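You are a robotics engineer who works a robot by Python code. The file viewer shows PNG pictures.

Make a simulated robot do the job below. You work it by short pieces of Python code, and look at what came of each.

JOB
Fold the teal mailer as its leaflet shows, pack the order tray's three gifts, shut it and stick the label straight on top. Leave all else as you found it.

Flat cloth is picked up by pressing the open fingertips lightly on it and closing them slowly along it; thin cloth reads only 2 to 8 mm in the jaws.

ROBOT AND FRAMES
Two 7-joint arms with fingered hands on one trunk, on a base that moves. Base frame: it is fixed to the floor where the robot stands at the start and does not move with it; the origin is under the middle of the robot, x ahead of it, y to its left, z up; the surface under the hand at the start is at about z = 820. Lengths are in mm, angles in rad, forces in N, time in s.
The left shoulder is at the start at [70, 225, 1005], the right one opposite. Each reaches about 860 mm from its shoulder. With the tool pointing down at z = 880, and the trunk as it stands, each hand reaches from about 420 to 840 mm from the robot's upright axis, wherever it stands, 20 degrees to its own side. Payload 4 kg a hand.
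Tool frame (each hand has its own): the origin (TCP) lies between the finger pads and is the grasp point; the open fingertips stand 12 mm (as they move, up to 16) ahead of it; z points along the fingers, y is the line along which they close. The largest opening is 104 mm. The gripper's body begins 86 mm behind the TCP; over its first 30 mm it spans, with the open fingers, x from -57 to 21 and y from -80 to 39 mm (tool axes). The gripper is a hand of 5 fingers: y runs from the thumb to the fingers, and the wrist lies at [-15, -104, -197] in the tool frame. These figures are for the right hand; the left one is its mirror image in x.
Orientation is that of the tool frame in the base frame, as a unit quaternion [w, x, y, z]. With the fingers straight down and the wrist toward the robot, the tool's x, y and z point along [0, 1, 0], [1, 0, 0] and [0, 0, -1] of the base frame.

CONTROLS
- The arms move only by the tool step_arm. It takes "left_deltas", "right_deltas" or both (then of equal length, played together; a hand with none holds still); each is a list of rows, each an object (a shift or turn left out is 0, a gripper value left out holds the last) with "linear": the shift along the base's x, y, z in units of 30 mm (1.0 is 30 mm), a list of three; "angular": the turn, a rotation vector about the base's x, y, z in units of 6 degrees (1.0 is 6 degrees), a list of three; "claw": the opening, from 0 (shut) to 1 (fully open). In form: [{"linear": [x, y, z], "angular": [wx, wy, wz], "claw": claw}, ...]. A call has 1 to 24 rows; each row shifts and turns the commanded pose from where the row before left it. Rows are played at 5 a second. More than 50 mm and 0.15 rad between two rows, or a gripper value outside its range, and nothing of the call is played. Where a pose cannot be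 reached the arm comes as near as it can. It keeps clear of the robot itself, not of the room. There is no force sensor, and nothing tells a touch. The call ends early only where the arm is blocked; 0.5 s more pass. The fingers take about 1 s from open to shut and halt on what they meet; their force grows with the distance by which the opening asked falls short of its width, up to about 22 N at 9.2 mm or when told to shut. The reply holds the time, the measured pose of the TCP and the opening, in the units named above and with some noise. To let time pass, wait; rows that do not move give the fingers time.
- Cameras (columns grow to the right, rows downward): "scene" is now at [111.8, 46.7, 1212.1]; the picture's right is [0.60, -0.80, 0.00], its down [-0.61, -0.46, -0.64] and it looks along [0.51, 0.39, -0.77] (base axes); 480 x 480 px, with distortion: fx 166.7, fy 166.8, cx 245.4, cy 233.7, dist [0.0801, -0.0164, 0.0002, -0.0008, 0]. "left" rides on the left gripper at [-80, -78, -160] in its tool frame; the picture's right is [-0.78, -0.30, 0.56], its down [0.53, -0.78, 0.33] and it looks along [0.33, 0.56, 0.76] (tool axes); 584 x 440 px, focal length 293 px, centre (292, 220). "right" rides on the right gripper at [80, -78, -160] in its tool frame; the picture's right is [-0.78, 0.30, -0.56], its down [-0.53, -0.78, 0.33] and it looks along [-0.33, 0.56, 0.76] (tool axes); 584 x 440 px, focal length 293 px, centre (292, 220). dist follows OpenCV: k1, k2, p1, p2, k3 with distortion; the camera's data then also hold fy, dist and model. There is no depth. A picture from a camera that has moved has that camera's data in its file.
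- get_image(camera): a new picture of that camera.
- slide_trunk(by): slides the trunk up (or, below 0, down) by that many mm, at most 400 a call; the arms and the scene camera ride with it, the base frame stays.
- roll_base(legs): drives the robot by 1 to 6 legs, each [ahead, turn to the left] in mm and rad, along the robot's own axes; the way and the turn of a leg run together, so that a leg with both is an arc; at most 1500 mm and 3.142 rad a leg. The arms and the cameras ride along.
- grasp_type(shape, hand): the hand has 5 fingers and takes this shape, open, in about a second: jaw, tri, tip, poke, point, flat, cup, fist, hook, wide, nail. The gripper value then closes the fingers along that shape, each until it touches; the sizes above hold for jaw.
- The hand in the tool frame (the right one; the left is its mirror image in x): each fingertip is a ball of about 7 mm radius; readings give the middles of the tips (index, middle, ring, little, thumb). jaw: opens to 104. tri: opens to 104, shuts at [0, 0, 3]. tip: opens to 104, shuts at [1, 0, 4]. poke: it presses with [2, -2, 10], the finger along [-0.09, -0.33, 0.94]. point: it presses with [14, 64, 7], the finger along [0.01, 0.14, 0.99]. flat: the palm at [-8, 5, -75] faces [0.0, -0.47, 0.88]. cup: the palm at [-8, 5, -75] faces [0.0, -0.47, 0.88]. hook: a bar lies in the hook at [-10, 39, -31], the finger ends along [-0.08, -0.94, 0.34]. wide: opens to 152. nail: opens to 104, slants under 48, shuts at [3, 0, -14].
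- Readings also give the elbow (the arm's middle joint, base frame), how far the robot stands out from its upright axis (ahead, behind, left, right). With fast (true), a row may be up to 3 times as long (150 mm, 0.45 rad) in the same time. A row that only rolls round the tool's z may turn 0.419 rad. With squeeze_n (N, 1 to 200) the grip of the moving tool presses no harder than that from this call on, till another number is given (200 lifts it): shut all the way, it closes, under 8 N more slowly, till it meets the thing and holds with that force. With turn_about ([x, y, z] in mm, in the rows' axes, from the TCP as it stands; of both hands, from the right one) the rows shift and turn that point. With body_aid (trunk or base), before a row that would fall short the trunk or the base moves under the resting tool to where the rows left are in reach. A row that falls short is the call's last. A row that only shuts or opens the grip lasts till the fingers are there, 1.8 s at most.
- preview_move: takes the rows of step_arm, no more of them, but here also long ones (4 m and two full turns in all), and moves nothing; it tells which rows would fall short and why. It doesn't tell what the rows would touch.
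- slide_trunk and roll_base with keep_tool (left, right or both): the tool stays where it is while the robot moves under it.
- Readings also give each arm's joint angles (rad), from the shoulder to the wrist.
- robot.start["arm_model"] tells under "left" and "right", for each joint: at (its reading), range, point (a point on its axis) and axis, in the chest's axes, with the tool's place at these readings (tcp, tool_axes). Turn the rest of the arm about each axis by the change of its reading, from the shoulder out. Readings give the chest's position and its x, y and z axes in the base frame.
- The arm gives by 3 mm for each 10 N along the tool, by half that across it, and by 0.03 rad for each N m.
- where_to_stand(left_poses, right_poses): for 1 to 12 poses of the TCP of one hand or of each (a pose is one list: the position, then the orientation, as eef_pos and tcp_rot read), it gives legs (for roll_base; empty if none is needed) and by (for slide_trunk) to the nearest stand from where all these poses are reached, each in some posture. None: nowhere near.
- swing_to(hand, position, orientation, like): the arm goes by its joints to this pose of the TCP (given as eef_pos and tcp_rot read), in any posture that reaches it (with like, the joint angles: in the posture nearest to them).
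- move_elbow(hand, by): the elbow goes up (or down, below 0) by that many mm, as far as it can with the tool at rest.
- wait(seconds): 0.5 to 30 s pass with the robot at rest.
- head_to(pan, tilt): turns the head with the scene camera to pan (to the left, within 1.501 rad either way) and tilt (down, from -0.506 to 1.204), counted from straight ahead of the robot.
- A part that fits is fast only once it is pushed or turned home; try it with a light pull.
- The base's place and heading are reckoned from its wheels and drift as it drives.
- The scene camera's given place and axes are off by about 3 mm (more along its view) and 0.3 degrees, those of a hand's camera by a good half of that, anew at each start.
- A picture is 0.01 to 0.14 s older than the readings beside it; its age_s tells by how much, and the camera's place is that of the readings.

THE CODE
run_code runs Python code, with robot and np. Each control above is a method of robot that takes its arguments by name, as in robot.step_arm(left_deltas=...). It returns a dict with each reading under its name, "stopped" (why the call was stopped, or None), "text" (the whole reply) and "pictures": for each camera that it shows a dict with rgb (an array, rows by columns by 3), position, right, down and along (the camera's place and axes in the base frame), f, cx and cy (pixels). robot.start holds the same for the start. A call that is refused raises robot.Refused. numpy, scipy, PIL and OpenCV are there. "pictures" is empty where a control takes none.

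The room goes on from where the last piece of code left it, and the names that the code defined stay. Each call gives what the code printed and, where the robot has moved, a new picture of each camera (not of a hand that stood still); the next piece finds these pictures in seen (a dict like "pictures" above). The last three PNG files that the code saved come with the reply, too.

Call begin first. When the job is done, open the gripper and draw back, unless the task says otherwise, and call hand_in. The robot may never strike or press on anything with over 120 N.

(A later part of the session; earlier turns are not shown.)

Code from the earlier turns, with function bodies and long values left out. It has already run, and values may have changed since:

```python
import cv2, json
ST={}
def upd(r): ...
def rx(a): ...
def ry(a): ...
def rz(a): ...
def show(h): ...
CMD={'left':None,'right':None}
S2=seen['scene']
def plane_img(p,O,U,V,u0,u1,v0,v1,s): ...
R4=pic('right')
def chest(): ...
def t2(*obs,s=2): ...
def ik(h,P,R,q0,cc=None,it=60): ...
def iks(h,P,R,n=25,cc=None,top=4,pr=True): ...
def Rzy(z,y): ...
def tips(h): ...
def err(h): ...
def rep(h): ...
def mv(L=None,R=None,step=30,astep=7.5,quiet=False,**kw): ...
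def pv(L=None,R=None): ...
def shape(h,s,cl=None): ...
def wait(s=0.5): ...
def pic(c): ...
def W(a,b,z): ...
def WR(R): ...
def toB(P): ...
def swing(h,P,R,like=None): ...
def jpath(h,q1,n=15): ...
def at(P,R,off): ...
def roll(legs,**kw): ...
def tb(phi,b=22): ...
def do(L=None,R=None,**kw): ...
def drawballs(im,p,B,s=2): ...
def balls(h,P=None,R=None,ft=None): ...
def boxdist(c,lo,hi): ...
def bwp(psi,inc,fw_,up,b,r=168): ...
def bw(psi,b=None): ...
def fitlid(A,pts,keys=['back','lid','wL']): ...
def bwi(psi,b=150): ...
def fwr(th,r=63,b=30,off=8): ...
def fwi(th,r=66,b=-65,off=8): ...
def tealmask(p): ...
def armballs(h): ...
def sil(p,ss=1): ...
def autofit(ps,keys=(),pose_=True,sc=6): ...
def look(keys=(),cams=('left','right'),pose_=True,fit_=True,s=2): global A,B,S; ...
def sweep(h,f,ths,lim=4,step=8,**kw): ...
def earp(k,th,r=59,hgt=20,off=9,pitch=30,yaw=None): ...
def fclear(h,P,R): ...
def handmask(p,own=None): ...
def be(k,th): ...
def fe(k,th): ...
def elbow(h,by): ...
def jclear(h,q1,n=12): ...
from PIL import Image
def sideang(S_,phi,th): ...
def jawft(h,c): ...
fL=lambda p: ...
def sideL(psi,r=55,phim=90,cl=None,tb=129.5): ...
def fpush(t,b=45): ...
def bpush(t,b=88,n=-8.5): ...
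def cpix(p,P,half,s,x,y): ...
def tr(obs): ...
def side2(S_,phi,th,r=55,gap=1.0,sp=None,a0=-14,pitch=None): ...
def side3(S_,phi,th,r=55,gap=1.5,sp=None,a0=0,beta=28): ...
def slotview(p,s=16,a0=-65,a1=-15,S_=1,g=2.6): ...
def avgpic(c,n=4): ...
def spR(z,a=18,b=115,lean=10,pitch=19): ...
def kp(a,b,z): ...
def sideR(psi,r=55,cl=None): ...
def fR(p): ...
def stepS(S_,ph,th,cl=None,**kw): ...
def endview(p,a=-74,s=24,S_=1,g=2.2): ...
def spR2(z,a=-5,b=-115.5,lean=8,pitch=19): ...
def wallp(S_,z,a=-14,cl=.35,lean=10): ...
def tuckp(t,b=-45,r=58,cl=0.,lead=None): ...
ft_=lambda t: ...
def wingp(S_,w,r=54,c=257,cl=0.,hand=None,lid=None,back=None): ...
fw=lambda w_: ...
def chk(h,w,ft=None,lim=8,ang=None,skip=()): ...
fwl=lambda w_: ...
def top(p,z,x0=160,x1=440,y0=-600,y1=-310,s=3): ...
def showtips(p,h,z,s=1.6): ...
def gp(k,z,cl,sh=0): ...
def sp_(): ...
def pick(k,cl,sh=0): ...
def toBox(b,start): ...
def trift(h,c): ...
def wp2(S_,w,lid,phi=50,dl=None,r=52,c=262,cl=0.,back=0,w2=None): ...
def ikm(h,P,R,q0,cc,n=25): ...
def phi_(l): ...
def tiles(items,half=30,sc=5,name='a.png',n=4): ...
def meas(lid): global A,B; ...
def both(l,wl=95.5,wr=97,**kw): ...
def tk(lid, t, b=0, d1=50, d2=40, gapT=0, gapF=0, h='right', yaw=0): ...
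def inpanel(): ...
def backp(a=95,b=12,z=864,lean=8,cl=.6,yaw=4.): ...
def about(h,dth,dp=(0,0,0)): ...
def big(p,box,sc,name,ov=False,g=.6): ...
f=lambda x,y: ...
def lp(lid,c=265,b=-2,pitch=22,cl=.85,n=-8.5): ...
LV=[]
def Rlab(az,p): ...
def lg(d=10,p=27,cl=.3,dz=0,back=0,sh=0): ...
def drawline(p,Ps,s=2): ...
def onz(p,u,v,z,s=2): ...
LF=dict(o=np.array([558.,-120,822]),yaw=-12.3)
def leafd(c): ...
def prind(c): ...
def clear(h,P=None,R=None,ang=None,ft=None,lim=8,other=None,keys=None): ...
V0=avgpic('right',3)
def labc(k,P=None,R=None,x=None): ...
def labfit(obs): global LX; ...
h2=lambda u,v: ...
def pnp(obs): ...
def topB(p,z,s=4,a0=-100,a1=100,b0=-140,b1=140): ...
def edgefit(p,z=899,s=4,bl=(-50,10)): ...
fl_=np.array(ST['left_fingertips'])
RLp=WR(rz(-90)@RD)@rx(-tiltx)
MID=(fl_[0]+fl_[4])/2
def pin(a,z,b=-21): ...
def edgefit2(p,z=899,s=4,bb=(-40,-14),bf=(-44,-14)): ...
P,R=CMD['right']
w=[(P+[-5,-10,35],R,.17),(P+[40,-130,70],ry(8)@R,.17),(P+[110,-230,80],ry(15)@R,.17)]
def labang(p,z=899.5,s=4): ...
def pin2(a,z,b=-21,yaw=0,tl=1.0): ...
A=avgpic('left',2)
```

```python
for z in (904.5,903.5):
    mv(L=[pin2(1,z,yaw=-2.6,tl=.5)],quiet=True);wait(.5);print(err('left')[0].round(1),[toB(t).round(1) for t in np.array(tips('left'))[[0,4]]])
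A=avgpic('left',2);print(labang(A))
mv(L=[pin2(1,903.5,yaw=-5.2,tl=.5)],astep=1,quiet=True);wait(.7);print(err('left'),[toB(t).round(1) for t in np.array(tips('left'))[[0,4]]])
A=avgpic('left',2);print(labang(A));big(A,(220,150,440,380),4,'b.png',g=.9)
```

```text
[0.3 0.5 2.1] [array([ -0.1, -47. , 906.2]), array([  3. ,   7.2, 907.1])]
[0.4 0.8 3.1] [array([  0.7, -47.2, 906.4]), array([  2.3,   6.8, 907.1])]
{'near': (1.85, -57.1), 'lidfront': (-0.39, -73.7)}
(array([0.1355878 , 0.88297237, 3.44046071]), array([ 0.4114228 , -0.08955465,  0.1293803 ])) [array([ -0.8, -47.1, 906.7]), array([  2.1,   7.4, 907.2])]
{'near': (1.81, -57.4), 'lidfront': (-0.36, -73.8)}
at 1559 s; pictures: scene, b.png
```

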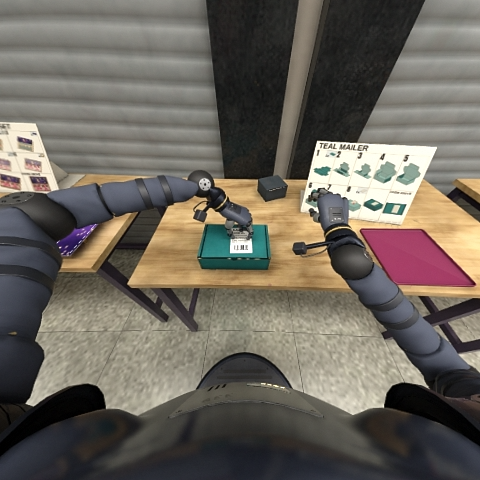

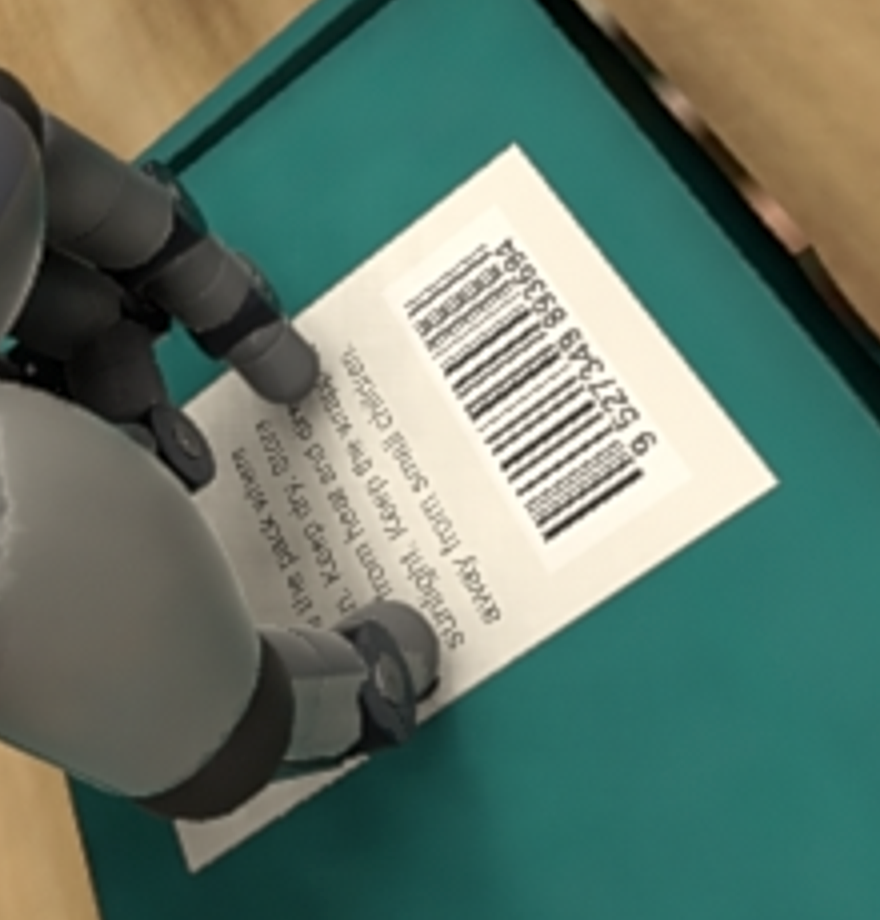

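```python
mv(L=[pin2(1,903.5,yaw=-2.6,tl=.5),pin2(1,916,yaw=0,tl=.5)],step=5,quiet=True)
for a_ in (-47,-24,0,24,48):
    zc=906.8+a_*0.02
    mv(L=[pin2(a_,917,tl=.5),pin2(a_,zc+2,tl=.5)],step=12,quiet=True)
    mv(L=[pin2(a_,zc-4.5,tl=.5)],step=2.5,quiet=True);wait(2);print(a_,err('left')[0].round(1),[toB(t).round(1) for t in np.array(tips('left'))[[0,4]]])
    mv(L=[pin2(a_,917,tl=.5)],step=8,quiet=True)
do(L=[pin(90,965,10)],step=12);wait(.7)
A=avgpic('left',4);print(labang(A));topB(A,899.5).save('a.png')
```

```text
-47 [0.6 0.8 4.3] [array([-46. , -47.2, 905.4]), array([-46. ,   7.5, 905.8])]
-24 [ 0.9 -0.1  3.1] [array([-22.6, -48.1, 904.8]), array([-22.7,   6.9, 906.7])]
0 [-0.1 -0.1  4.2] [array([  0.4, -48.1, 906.3]), array([  0. ,   5.9, 907. ])]
24 [-0.8  0.7  5. ] [array([ 23.7, -47.4, 907.6]), array([ 24.1,   6.8, 908.1])]
48 [0.  0.2 5.1] [array([ 48.5, -47.8, 908.2]), array([ 48.6,   6.6, 907.8])]
PV ['every row is in reach']
L [409.1 196.5 969.2] err [0.7 0.7 0.7] [-0.1  0.6 -0.2] w 38.3 t 1586.1
{'near': (1.77, -54.5), 'lidfront': (-0.26, -70.4)}
at 1587 s; pictures: scene, left, a.png
```

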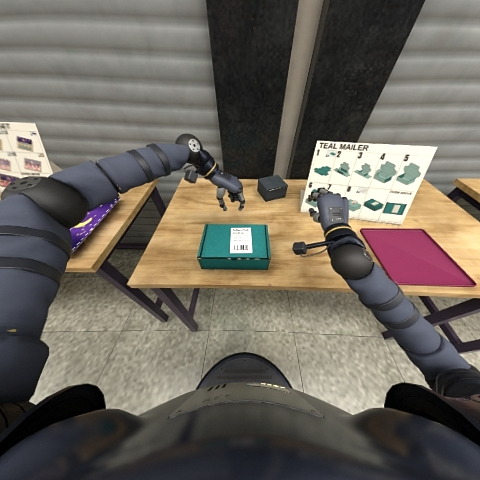

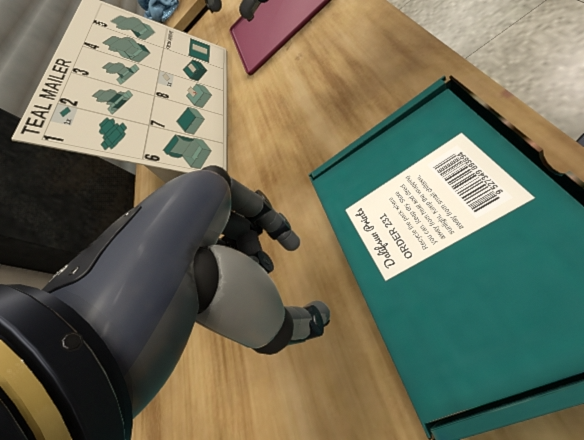

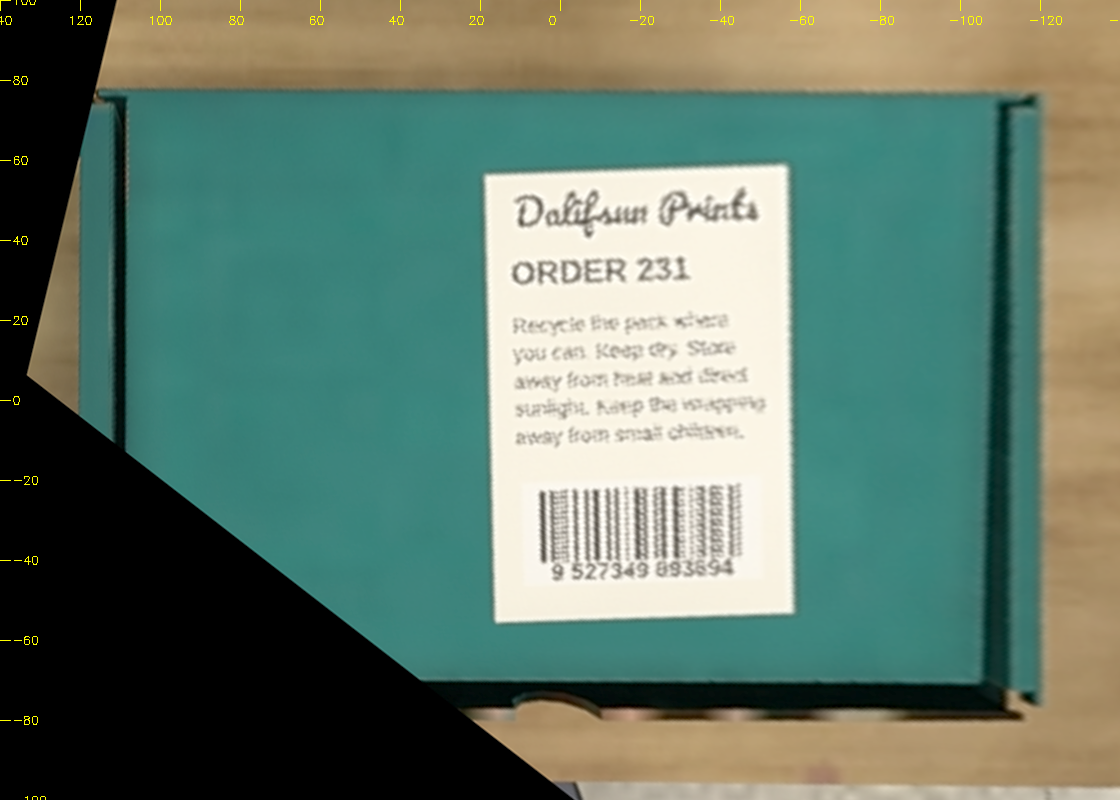

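```python
a_=-42;zc=906.0
do(L=[pin2(a_,940,b=20,tl=.5),pin2(a_,zc+3,b=20,tl=.5)],step=14,quiet=True)
mv(L=[pin2(a_,zc-3.5,b=20,tl=.5)],step=2.5,quiet=True);wait(.7);print(err('left')[0].round(1),[toB(t).round(1) for t in np.array(tips('left'))[[0,4]]])
P,R=CMD['left']
mv(L=[(P,R,.30)],quiet=True,squeeze_n=12);wait(1);print(err('left')[0].round(1),[toB(t).round(1) for t in np.array(tips('left'))[[0,4]]])
mv(L=[(P+[0,0,14],R,.30)],step=5,quiet=True)
do(L=[pin(90,965,10)],step=12);wait(.7)
A=avgpic('left',4);print(labang(A));topB(A,899.5).save('a.png')
```

```text
PV ['every row is in reach']
[-0.7  0.1  2.1] [array([-42.2,  -7. , 904.5]), array([-42.8,  47.6, 904.6])]
[-1.1 -1.4  3.5] [array([-43. ,  -5.2, 905.3]), array([-42.7,  43.3, 906.1])]
PV ['every row is in reach']
L [408.8 197.8 968.7] err [0.4 2.  0.2] [0.1 0.6 0.1] w 38.4 t 1597.4
{'near': (1.82, -55.4), 'lidfront': (-0.25, -71.4)}
at 1598 s; pictures: scene, a.png
```

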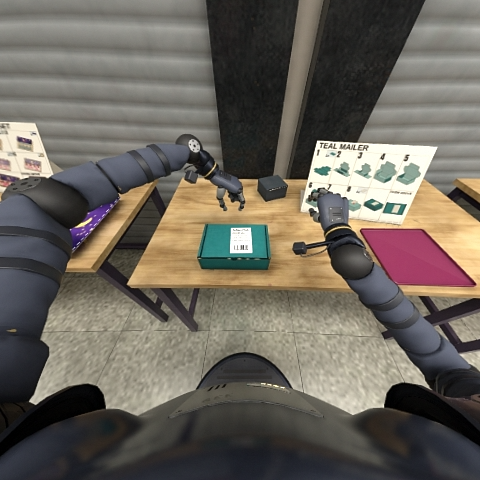

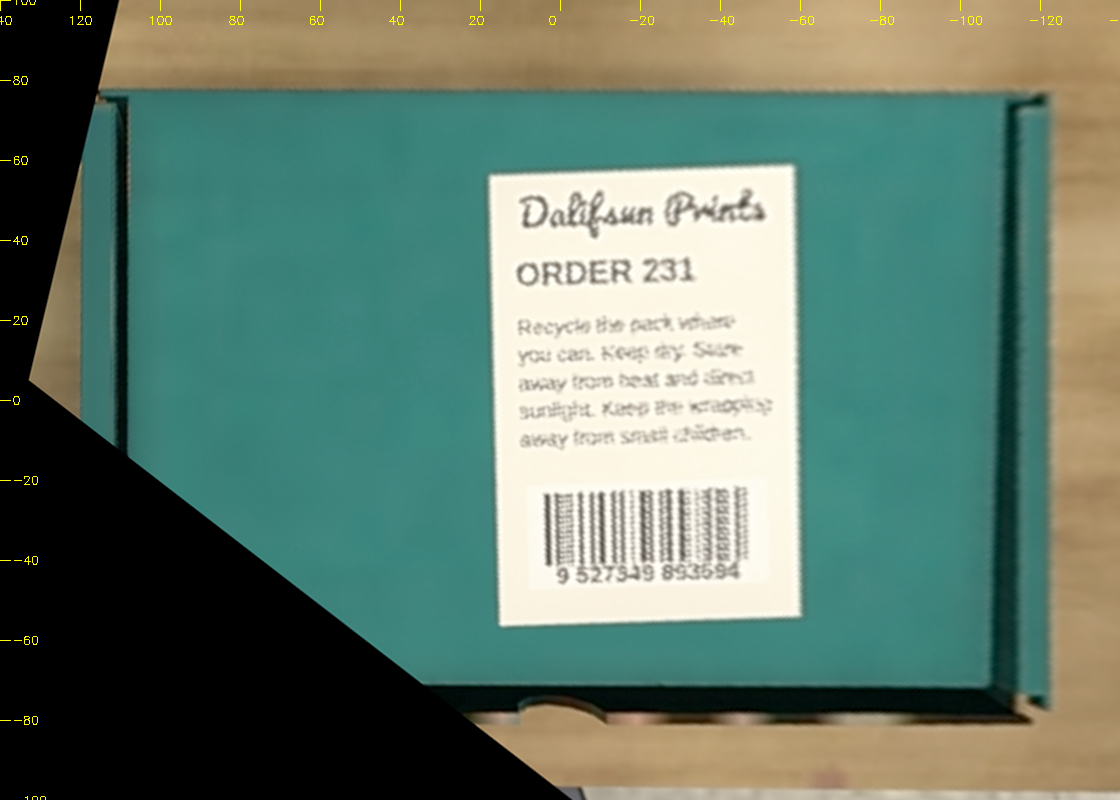

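```python
do(L=[(np.array([390,330,1000.]),RLp,.38)],step=25,quiet=True)
ims=[]
for n,p in [('start_'+k,v) for k,v in robot.start['pictures'].items()]+[(k,globals()[k]) for k in ('S1','S2','R3','R4','R5')]:
    a=np.array(Image.fromarray(p['rgb']).resize((400,int(400*p['rgb'].shape[0]/p['rgb'].shape[1]))));b=np.zeros((400,400,3),np.uint8);b[:a.shape[0]]=a;cv2.putText(b,n+str(p['position'].round()),(2,14),0,.45,(255,255,0));ims.append(b)
Image.fromarray(np.vstack([np.hstack(ims[:4]),np.hstack(ims[4:8])])).save('a.png')
```

```text
PV ['every row is in reach']
at 1600 s; pictures: scene, left, a.png
```

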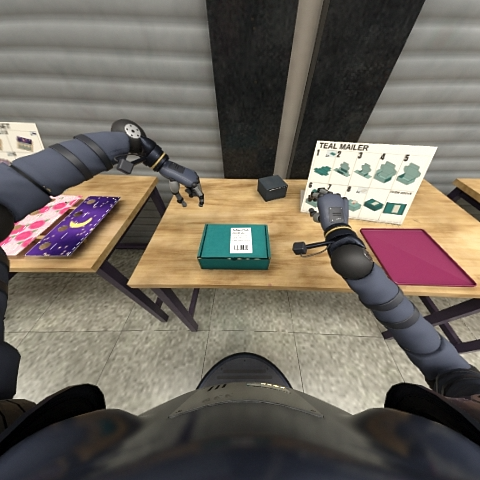

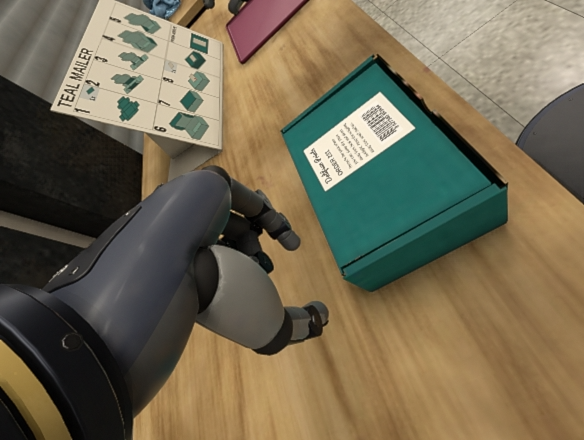

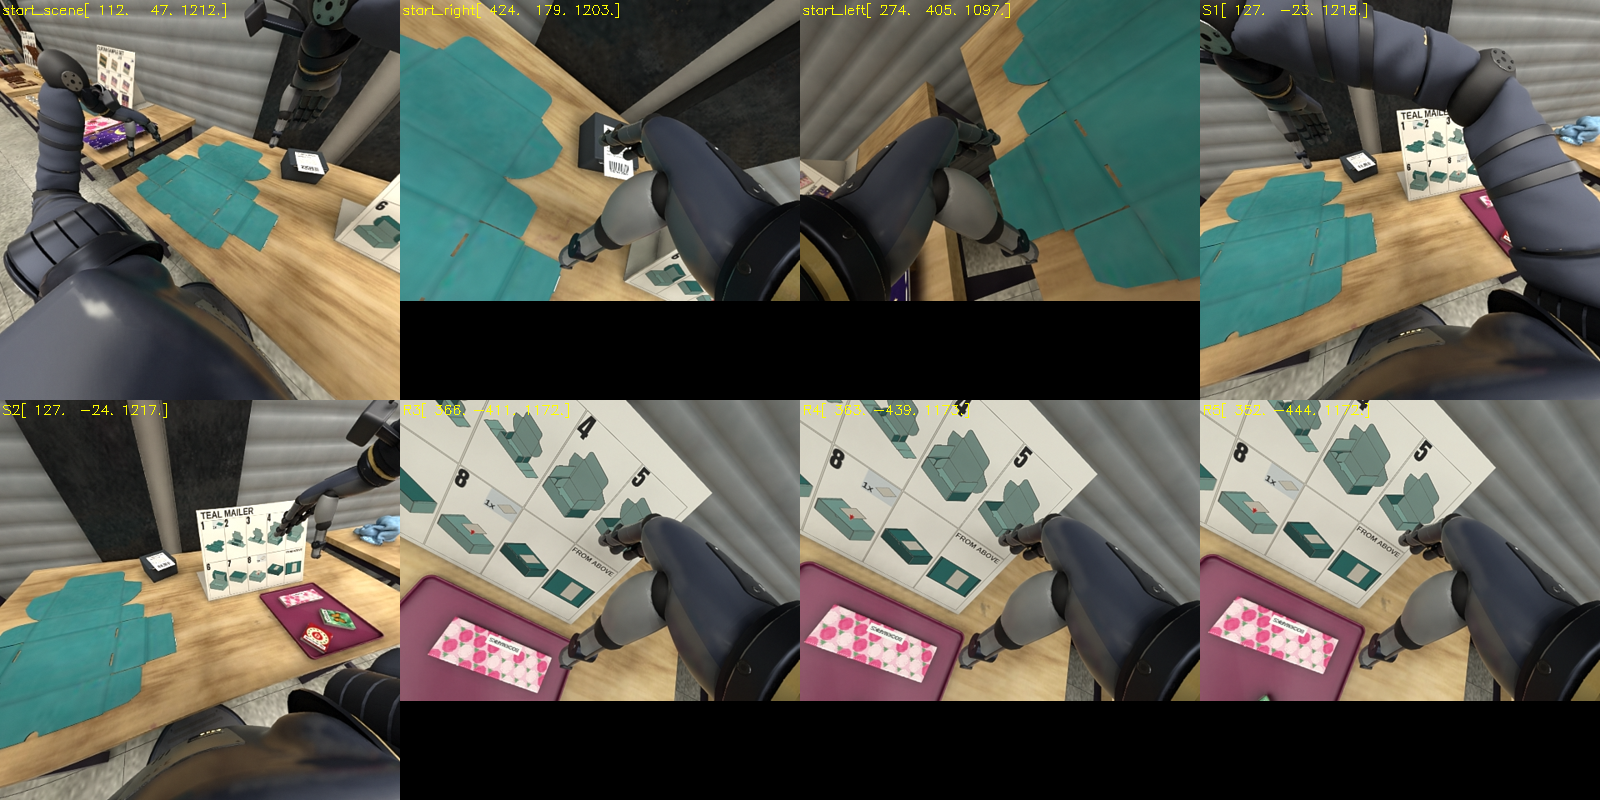

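```python
P,R=CMD['right']
do(R=[(np.array([300,-200,1080.]),ry(10)@R,.17)],step=25,quiet=True)
upd(robot.head_to(pan=-0.5,tilt=0.75));S=avgpic('scene',4)
def top2(p,z=821,x0=150,x1=800,y0=-720,y1=140,s=1.1):
    im=plane_img(p,np.array([0,0,z*1.]),np.array([0,-1.,0]),np.array([1.,0,0]),-y1,-y0,x0,x1,s).copy()
    for x in range(200,x1,100): cv2.line(im,(0,int((x1-x)*s)),(im.shape[1],int((x1-x)*s)),(0,120,255),1);cv2.putText(im,str(x),(2,int((x1-x)*s)-3),0,.45,(0,0,255))
    for y in range(-700,y1,100): cv2.line(im,(int((y1-y)*s),0),(int((y1-y)*s),im.shape[0]),(0,120,255),1);cv2.putText(im,str(y),(int((y1-y)*s)+2,im.shape[0]-4),0,.45,(0,0,255))
    return Image.fromarray(im)
top2(S2).save('a.png');top2(S).save('b.png');top2(R4).save('c.png')
```

```text
PV ['every row is in reach']
at 1603 s; pictures: scene, right, a.png, b.png, c.png
```

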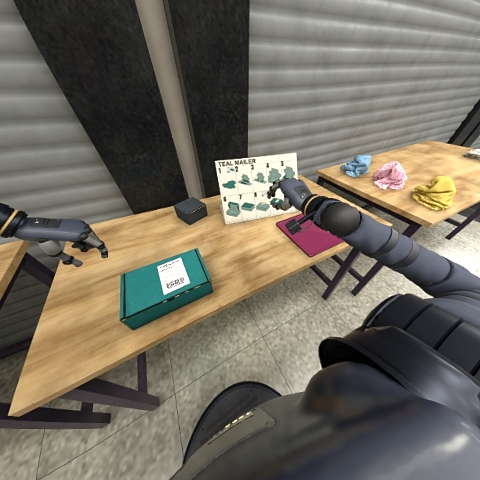

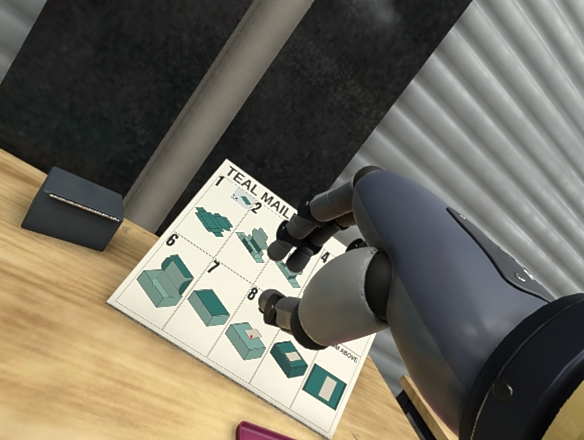

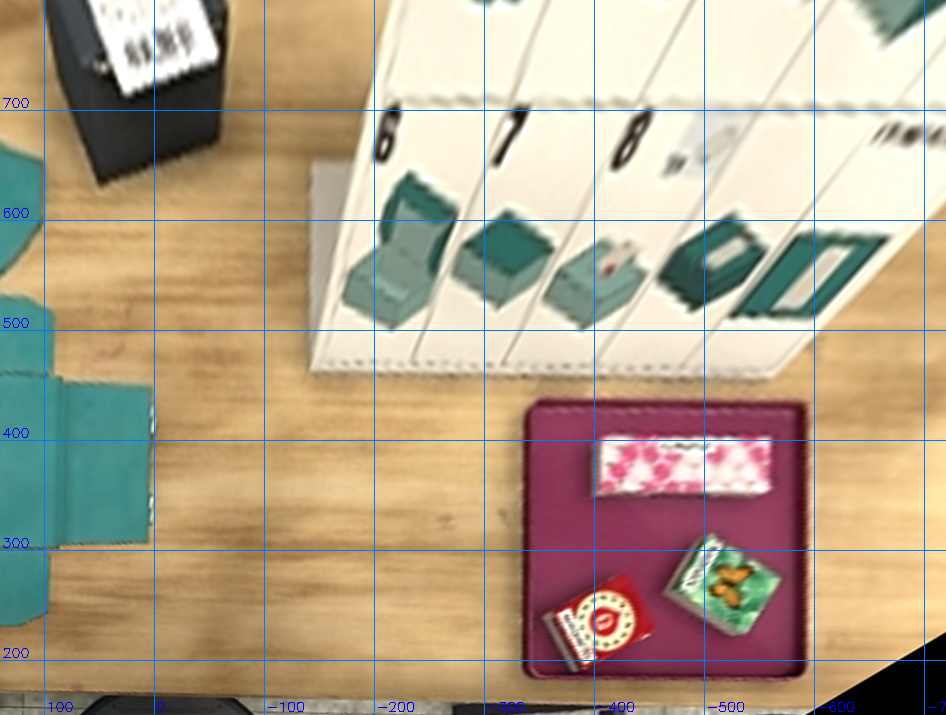

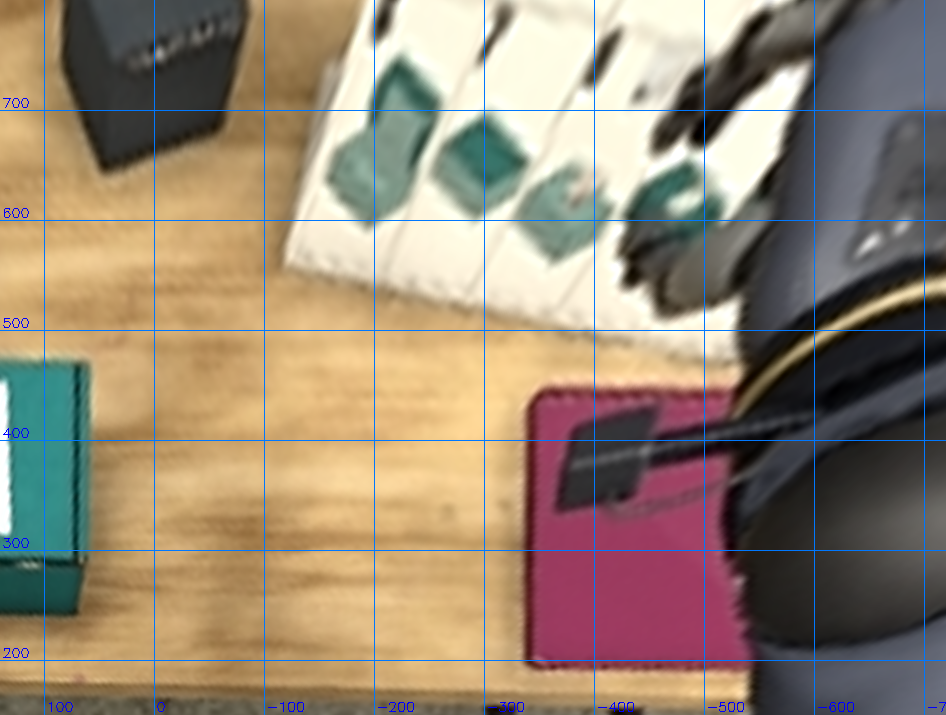

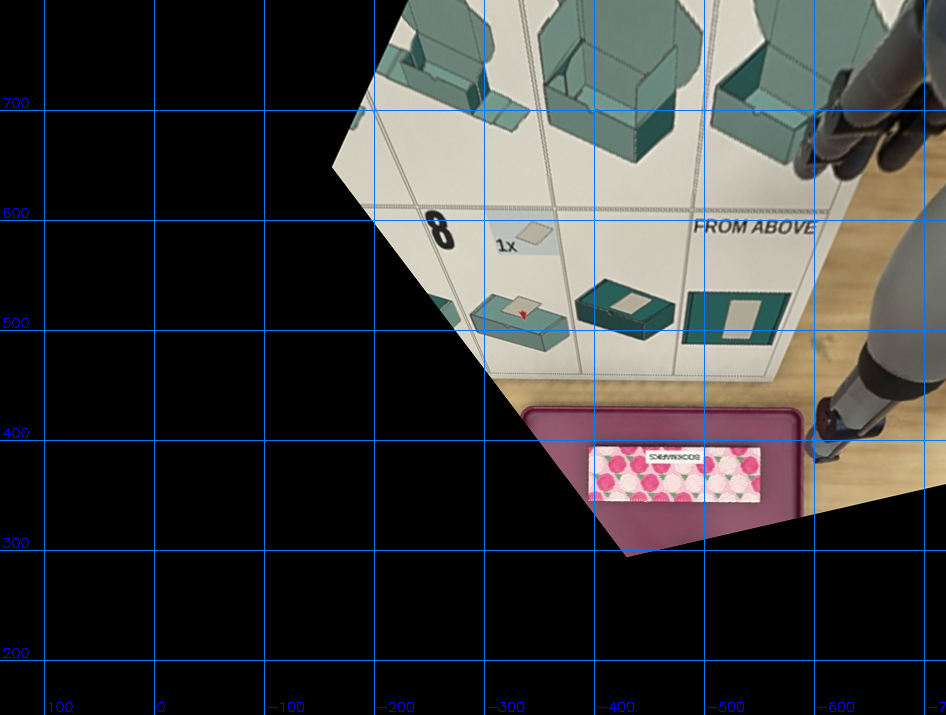

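```python
upd(robot.head_to(pan=-0.3,tilt=0.8))
# leaflet slope from its top-left corner in two right-camera views
TL,e=t2((LV[0],990,227),(V0,342*2+1,107*2+1));print(TL,e,rz(12.3)@(TL-LF['o']))
def lfp(o,yaw,t=75,inn=14,phi=35,dl=0,cl=.35,back=0):
    Q=rz(yaw);v=Q@np.array([183,0,248.]);v/=np.linalg.norm(v);w_=Q@np.array([0,-1.,0]);nb=np.cross(v,w_);nb*=np.sign(nb[0])
    ph=np.radians(phi);R=Rzy(np.cos(ph)*w_-np.sin(ph)*v,nb)@rx(dl)
    return at(np.array([o[0],o[1],822.])+v*t+w_*inn,R,[0,0,3.5+back]),R,cl
c0,C0=chest()
for h,cc in (('right',(c0+[150,0,0],C0)),('left',(c0+[150,0,0],rz(-20)@C0))):
  for phi,dl in ((35,0),(55,0),(35,-15)):
    P,R,_=lfp((558,-120),-12.3,phi=phi,dl=dl);P2,R2,_=lfp((471,-144),-1,phi=phi,dl=dl)
    print(h,phi,dl,P.round(),(P+R@[0,-104,-197]).round(),clear(h,P,R,ft=trift(h,.35),lim=10)[:4]);iks(h,P,R,n=20,cc=cc,top=1);iks(h,P2,R2,n=20,cc=cc,top=1)
```

```text
[ 705.1 -152.8 1084.6] [0.2, 0.2] [150.71080067  -0.71032502 262.6       ]
right 35 0 [ 600. -141.  884.] [ 618.   21. 1037.] [(1, 'dip3', 'LEAFLET'), (3, 'dip2', 'LEAFLET'), (7, 'mp3', 'LEAFLET'), (10, 'mp2', 'LEAFLET')]
  m 0.23 [ 1.05 -0.17  0.06  0.7  -0.91 -1.7  -0.42] el [ 317.  -20. 1010.]
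  m 0.2 [ 1.45  0.55 -1.72  1.47 -2.26  1.81 -2.8 ] el [ 313. -233. 1116.]
right 55 0 [ 601. -142.  885.] [ 637.  -34. 1076.] [(-4, 'palm', 'LEAFLET'), (-3, 'dip3', 'LEAFLET'), (-2, 'dip2', 'LEAFLET'), (0, 'tip2', 'LEAFLET')]
  m 0.31 [ 1.41  0.27 -1.41  0.66  0.93 -1.7   0.21] el [ 344. -144. 1104.]
  m 0.35 [ 1.76  0.56 -2.11  1.39 -1.73  1.45 -2.65] el [ 310. -236. 1199.]
right 35 -15 [ 600. -141.  884.] [ 563.    4. 1050.] [(-1, 'mp3', 'LEAFLET'), (0, 'pip3', 'LEAFLET'), (1, 'dip2', 'LEAFLET'), (2, 'dip3', 'LEAFLET')]
  m 0.28 [ 0.83 -0.12 -0.04  1.17  2.43  1.66  2.57] el [280. -34. 949.]
  m 0.28 [ 0.52 -0.11 -0.04  1.73 -0.66 -1.73 -0.9 ] el [205. -38. 880.]
left 35 0 [ 600. -141.  884.] [ 618.   21. 1037.] [(10, 'mcp2', 'printer'), (18, 'thumb', 'LEAFLET'), (18, 'tip0', 'LEAFLET'), (18, 'tip1', 'LEAFLET')]
  m 0.57 [ 1.37  0.17 -1.61  0.73  2.04 -0.77  1.03] el [ 412.  260. 1089.]
  m 0.6 [ 0.93  0.2  -0.94  1.34  0.9  -1.05  1.76] el [368. 292. 969.]
left 55 0 [ 601. -142.  885.] [ 637.  -34. 1076.] [(8, 'mcp3', 'printer'), (18, 'thumb', 'LEAFLET'), (18, 'tip0', 'LEAFLET'), (18, 'tip1', 'LEAFLET')]
  none
  m 0.56 [ 1.46  0.16 -1.66  1.07  1.59 -0.94  1.6 ] el [ 416.  255. 1116.]
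left 35 -15 [ 600. -141.  884.] [ 563.    4. 1050.] [(17, 'thumb', 'LEAFLET'), (17, 'tip0', 'LEAFLET'), (17, 'tip1', 'LEAFLET'), (21, 'dip0', 'LEAFLET')]
  m 0.65 [ 1.32  0.25 -1.48  1.06  1.28 -0.76  1.67] el [ 415.  288. 1074.]
  m 0.56 [ 0.93  0.16 -1.    1.45  0.54 -1.21  2.05] el [363. 278. 966.]
at 1604 s; pictures: scene
```

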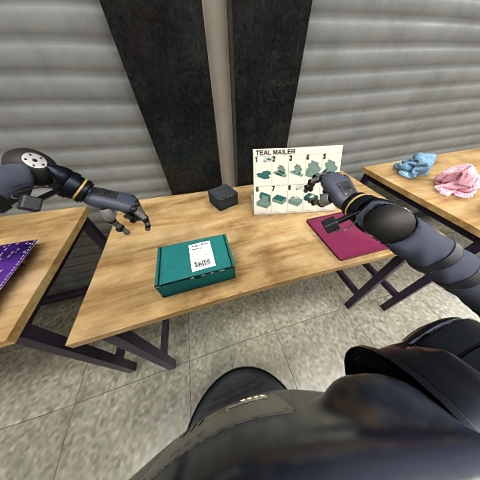

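```python
show('left');show('right')
VS=np.array([150.7,0,262.6])
def leafd(c):
    q=rz(LF['yaw']).T@(c-LF['o']);Lv=np.linalg.norm(VS);v=VS/Lv
    y=np.clip(q[1],-419,0);t=np.clip(q@v,0,Lv);return np.linalg.norm(q-(v*t+[0,y,0]))
def lfp(o,yaw,t=75,inn=14,phi=35,dl=-15,cl=.35,back=0):
    Q=rz(yaw);v=Q@VS;v/=np.linalg.norm(v);w_=Q@np.array([0,-1.,0]);nb=np.cross(v,w_);nb*=np.sign(nb[0])
    ph=np.radians(phi);R=Rzy(np.cos(ph)*w_-np.sin(ph)*v,nb)@rx(dl)
    return at(np.array([o[0],o[1],822.])+v*t+w_*inn,R,[0,0,3.5+back]),R,cl
do(L=[(np.array([370,330,1030.]),RLp,.38)],quiet=True)
roll([[0,-0.35],[160,0.0]]);show('left');show('right');shape('left','tri',.35)
look(fit_=False)
```

```text
left P [388.6 330.1 999.6] y [-0.01 -1.    0.03] z [-0.01 -0.03 -1.  ] w 38.4 q [ 1.61  0.74 -1.51  1.28 -0.97  1.33  2.06] el [132.5, 583.3, 1166.3]
right P [ 300.8 -199.4 1080.2] y [ 0.69 -0.01  0.72] z [ 0.72 -0.01 -0.69] w 17.6 q [-0.32  1.15  0.48  2.46  0.39 -0.84  0.91] el [-150.5, -376.6, 1027.1]
PV ['every row is in reach']
base [-49.0, 98.4, -0.344]
left P [ 544.    76.  1030.4] y [-0.35 -0.94  0.03] z [-0.02 -0.03 -1.  ] w 38.4 q [ 1.65  0.79 -1.5   1.38 -0.96  1.34  2.12] el [398.8, 409.0, 1183.9]
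right P [ 300.2 -400.  1079.3] y [ 0.65 -0.24  0.72] z [ 0.68 -0.25 -0.69] w 17.6 q [-0.33  1.13  0.46  2.46  0.37 -0.84  0.91] el [-183.9, -415.7, 1029.6]
at 1612 s; pictures: scene, right, left, a.png, b.png
```

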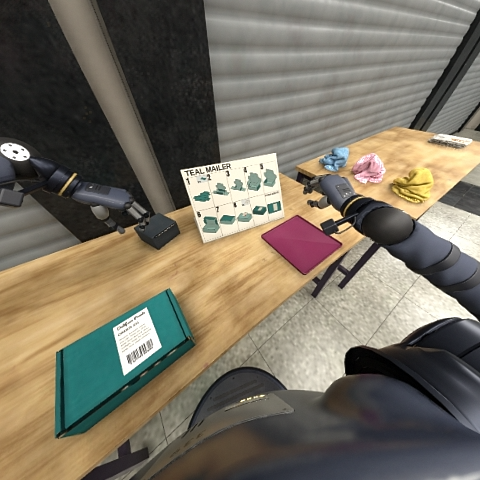

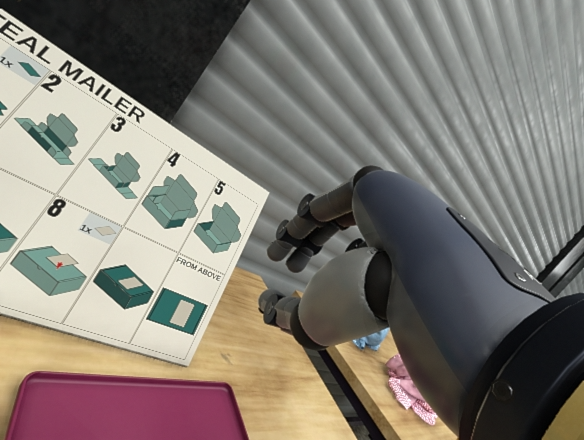

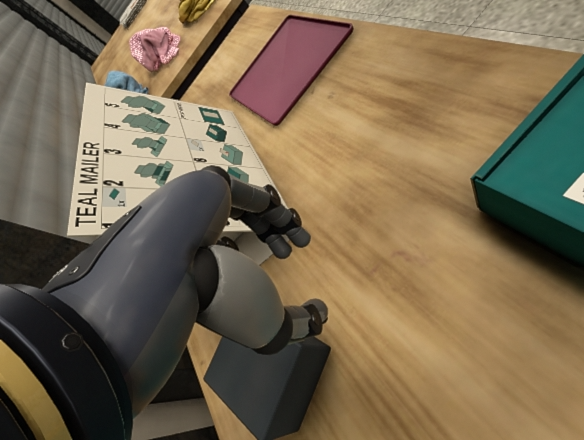

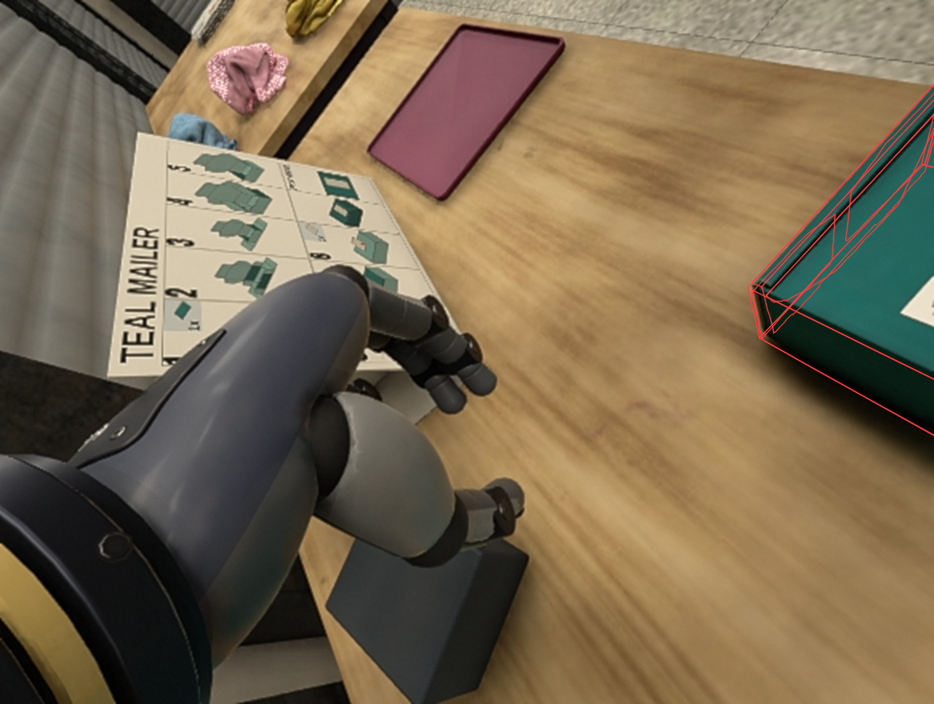

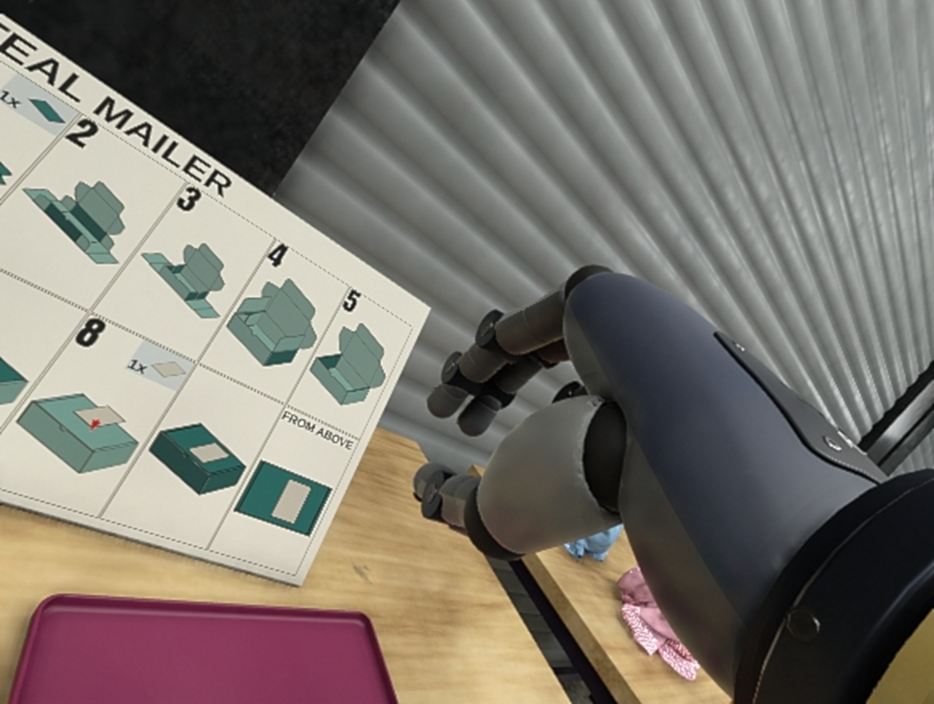

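```python
P,R,cl=lfp((558,-120),-12.3,back=110)
print(P.round(),clear('left',P,R,ft=trift('left',.35),lim=25))
w=[(np.array([530,50,1020.]),R,.35),(P,R,.35)]
chk('left',w,trift('left',.35),lim=25)
ok=pv(L=w+[lfp((558,-120),-12.3),lfp((471,-144),-1)])
if ok:
    mv(L=w,step=20,astep=6);wait(.7);show('left');A=avgpic('left',2)
    Q=rz(LF['yaw']);drawline(A,[LF['o']+Q@VS,LF['o'],LF['o']+Q@np.array([0,-419.,0])]).save('a.png')
```

```text
[616. -55. 956.] []
left clear []
PV ['left hand would fall short: row 6, 7, 8, 9, 10, 11, 12 (row 6: joint 3, 7 at its end (1 is at the shoulder); short by 3.0 mm and 0.209 rad; another posture of the arm reaches the last pose; with body_aid the robot looks for a place from which the rows are in reach)']
at 1612 s; pictures: scene
```

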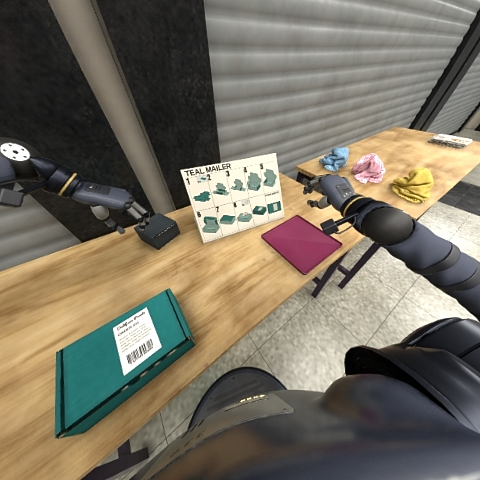

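```python
P0,R0=CMD['left']
do(L=[(np.array([500,150,1110.]),R0,.35)],step=25,quiet=True)
cc=chest();Pt=np.array([520,70,1090.])
for q0 in ([1.2,.4,-1.3,1.2,1.0,-1.0,1.8],[1.2,.4,-1.3,1.2,-2.1,1.0,-1.3]):
    q1,e,el=ik('left',Pt,R,np.array(q0),cc);print(q1.round(2),round(e,3),jpath('left',q1),jclear('left',q1,24))
print(ST['left_joint angles'])
```

```text
PV ['every row is in reach']
[ 1.34  1.09 -1.04  2.    1.42 -1.13  1.7 ] 0.001 (236, array([ 473.,   13., 1090.]), array([ 605.,  150., 1319.])) []
[ 1.35  1.1  -1.06  2.   -1.71  1.12 -1.44] 0.001 (53, array([ 499.,   68., 1088.]), array([ 566.,  150., 1112.])) []
[1.787, 1.0, -1.433, 1.562, -0.894, 1.496, 2.22]
at 1613 s; pictures: scene, left
```

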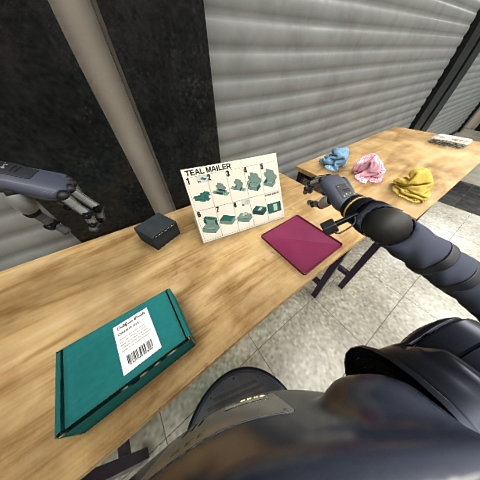

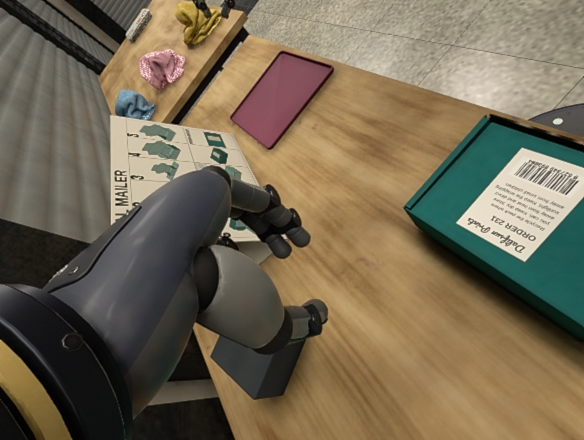

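```python
swing('left',Pt,R,q1)
P,R,cl=lfp((558,-120),-12.3,back=90)
w=[(P+[-25,20,30],R,.35),(P,R,.35)]
chk('left',w,trift('left',.35),lim=25)
ok=pv(L=w+[lfp((558,-120),-12.3),lfp((471,-144),-1)])
if ok:
    mv(L=w,step=20,astep=6);wait(.7);show('left');A=avgpic('left',2);B=pic('right')
    Q=rz(LF['yaw']);LL=[LF['o']+Q@VS,LF['o']+Q@VS/2,LF['o'],LF['o']+Q@np.array([0,-419.,0])];drawline(A,LL).save('a.png');drawline(B,LL[2:]+[LL[3]+Q@VS]).save('b.png')
```

```text
L [ 519.8   70.1 1090.3] err [-0.2  0.1  0.3] [ 0.1 -0.  -0. ] w 36.5 t 1618.1
left P [ 519.8   70.1 1090.3] y [ 0.94  0.01 -0.35] z [-0.22 -0.76 -0.61] w 36.5 q [ 1.36  1.1  -1.07  2.   -1.71  1.12 -1.44] el [343.0, 497.3, 1136.3]
left clear []
PV ['every row is in reach']
L [613.2 -71.1 941.7] err [ 1.3 -0.7 -2.3] [ 0.1  0.1 -0.1] w 36.5 t 1621.0
left P [612.7 -70.6 942.2] y [ 0.94  0.01 -0.35] z [-0.22 -0.76 -0.61] w 36.5 q [ 1.22  0.61 -1.22  1.46 -1.99  0.88 -1.53] el [402.0, 361.9, 1065.6]
at 1622 s; pictures: scene, left, a.png, b.png
```

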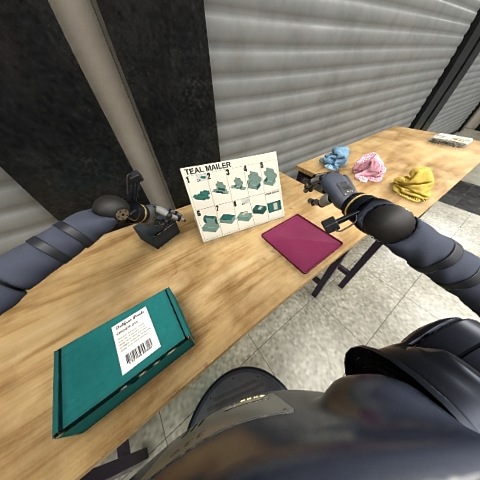

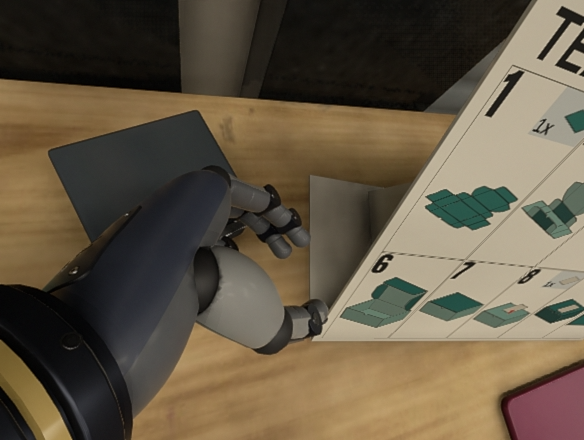

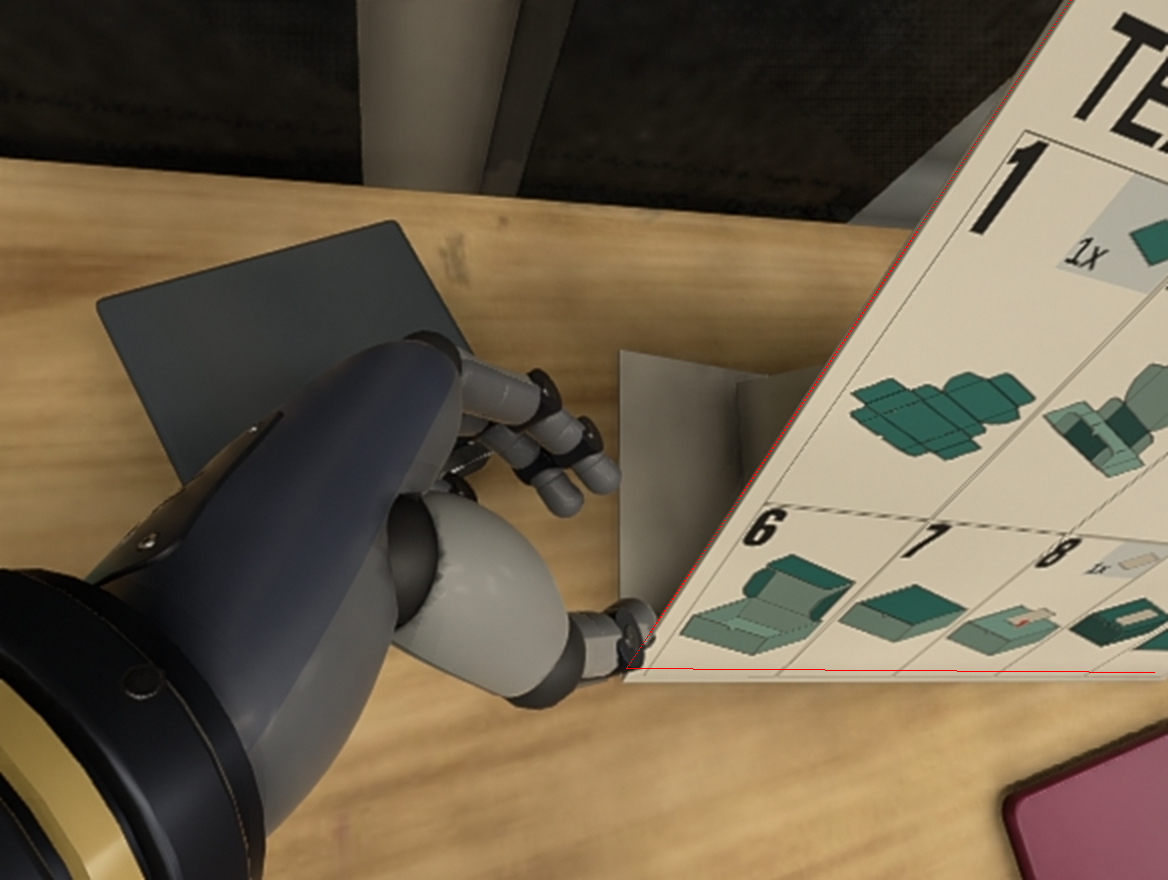

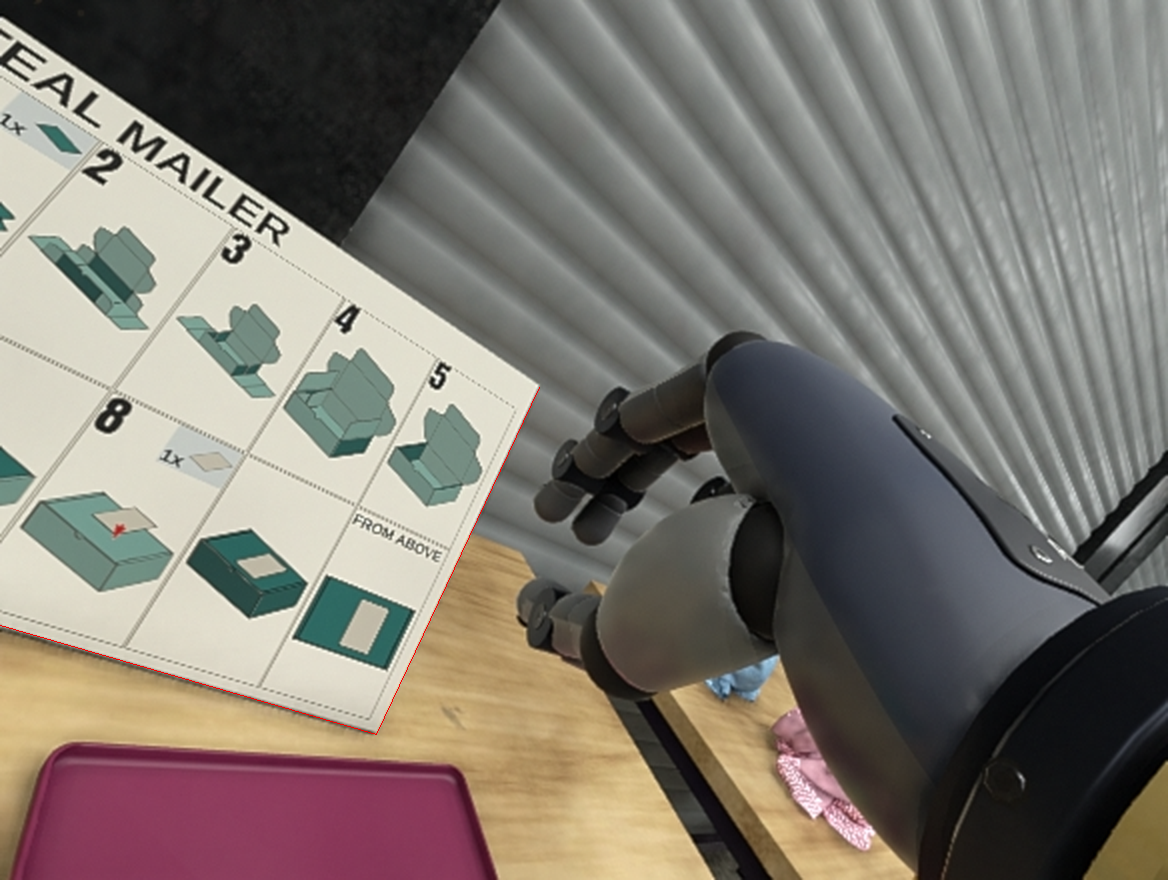

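```python
O0=np.array([556.,-120.]);O1=np.array([469.,-144.])
w=[lfp(O0,-12.2,back=35,cl=.4),lfp(O0,-12.2,cl=.4)]
mv(L=w,step=10);wait(.5);A0=pic('left')
for c in (.2,.08,0): mv(L=[lfp(O0,-12.2,cl=c)],quiet=True,squeeze_n=14)
wait(.7);rep('left');print(ST['left_fingertips'])
A=pic('left');big(A0,(200,150,440,380),3,'a.png',g=.9);big(A,(200,150,440,380),3,'b.png',g=.9)
```

```text
L [ 590.6 -138.9  889.1] err [ 0.3  0.  -0.1] [ 0.1  0.1 -0.2] w 41.0 t 1624.2
L [ 588.8 -139.4  887.6] err [-1.5 -0.5 -1.6] [ 0.1  0.2 -0.3] w 5.4 t 1628.7
[[-7.7, 6.8, 2.8], [8.8, 6.5, 2.9], [25.2, -5.8, -65.1], [37.0, -5.7, -69.3], [0.1, -5.4, 0.8]]
at 1629 s; pictures: scene, left, a.png, b.png
```

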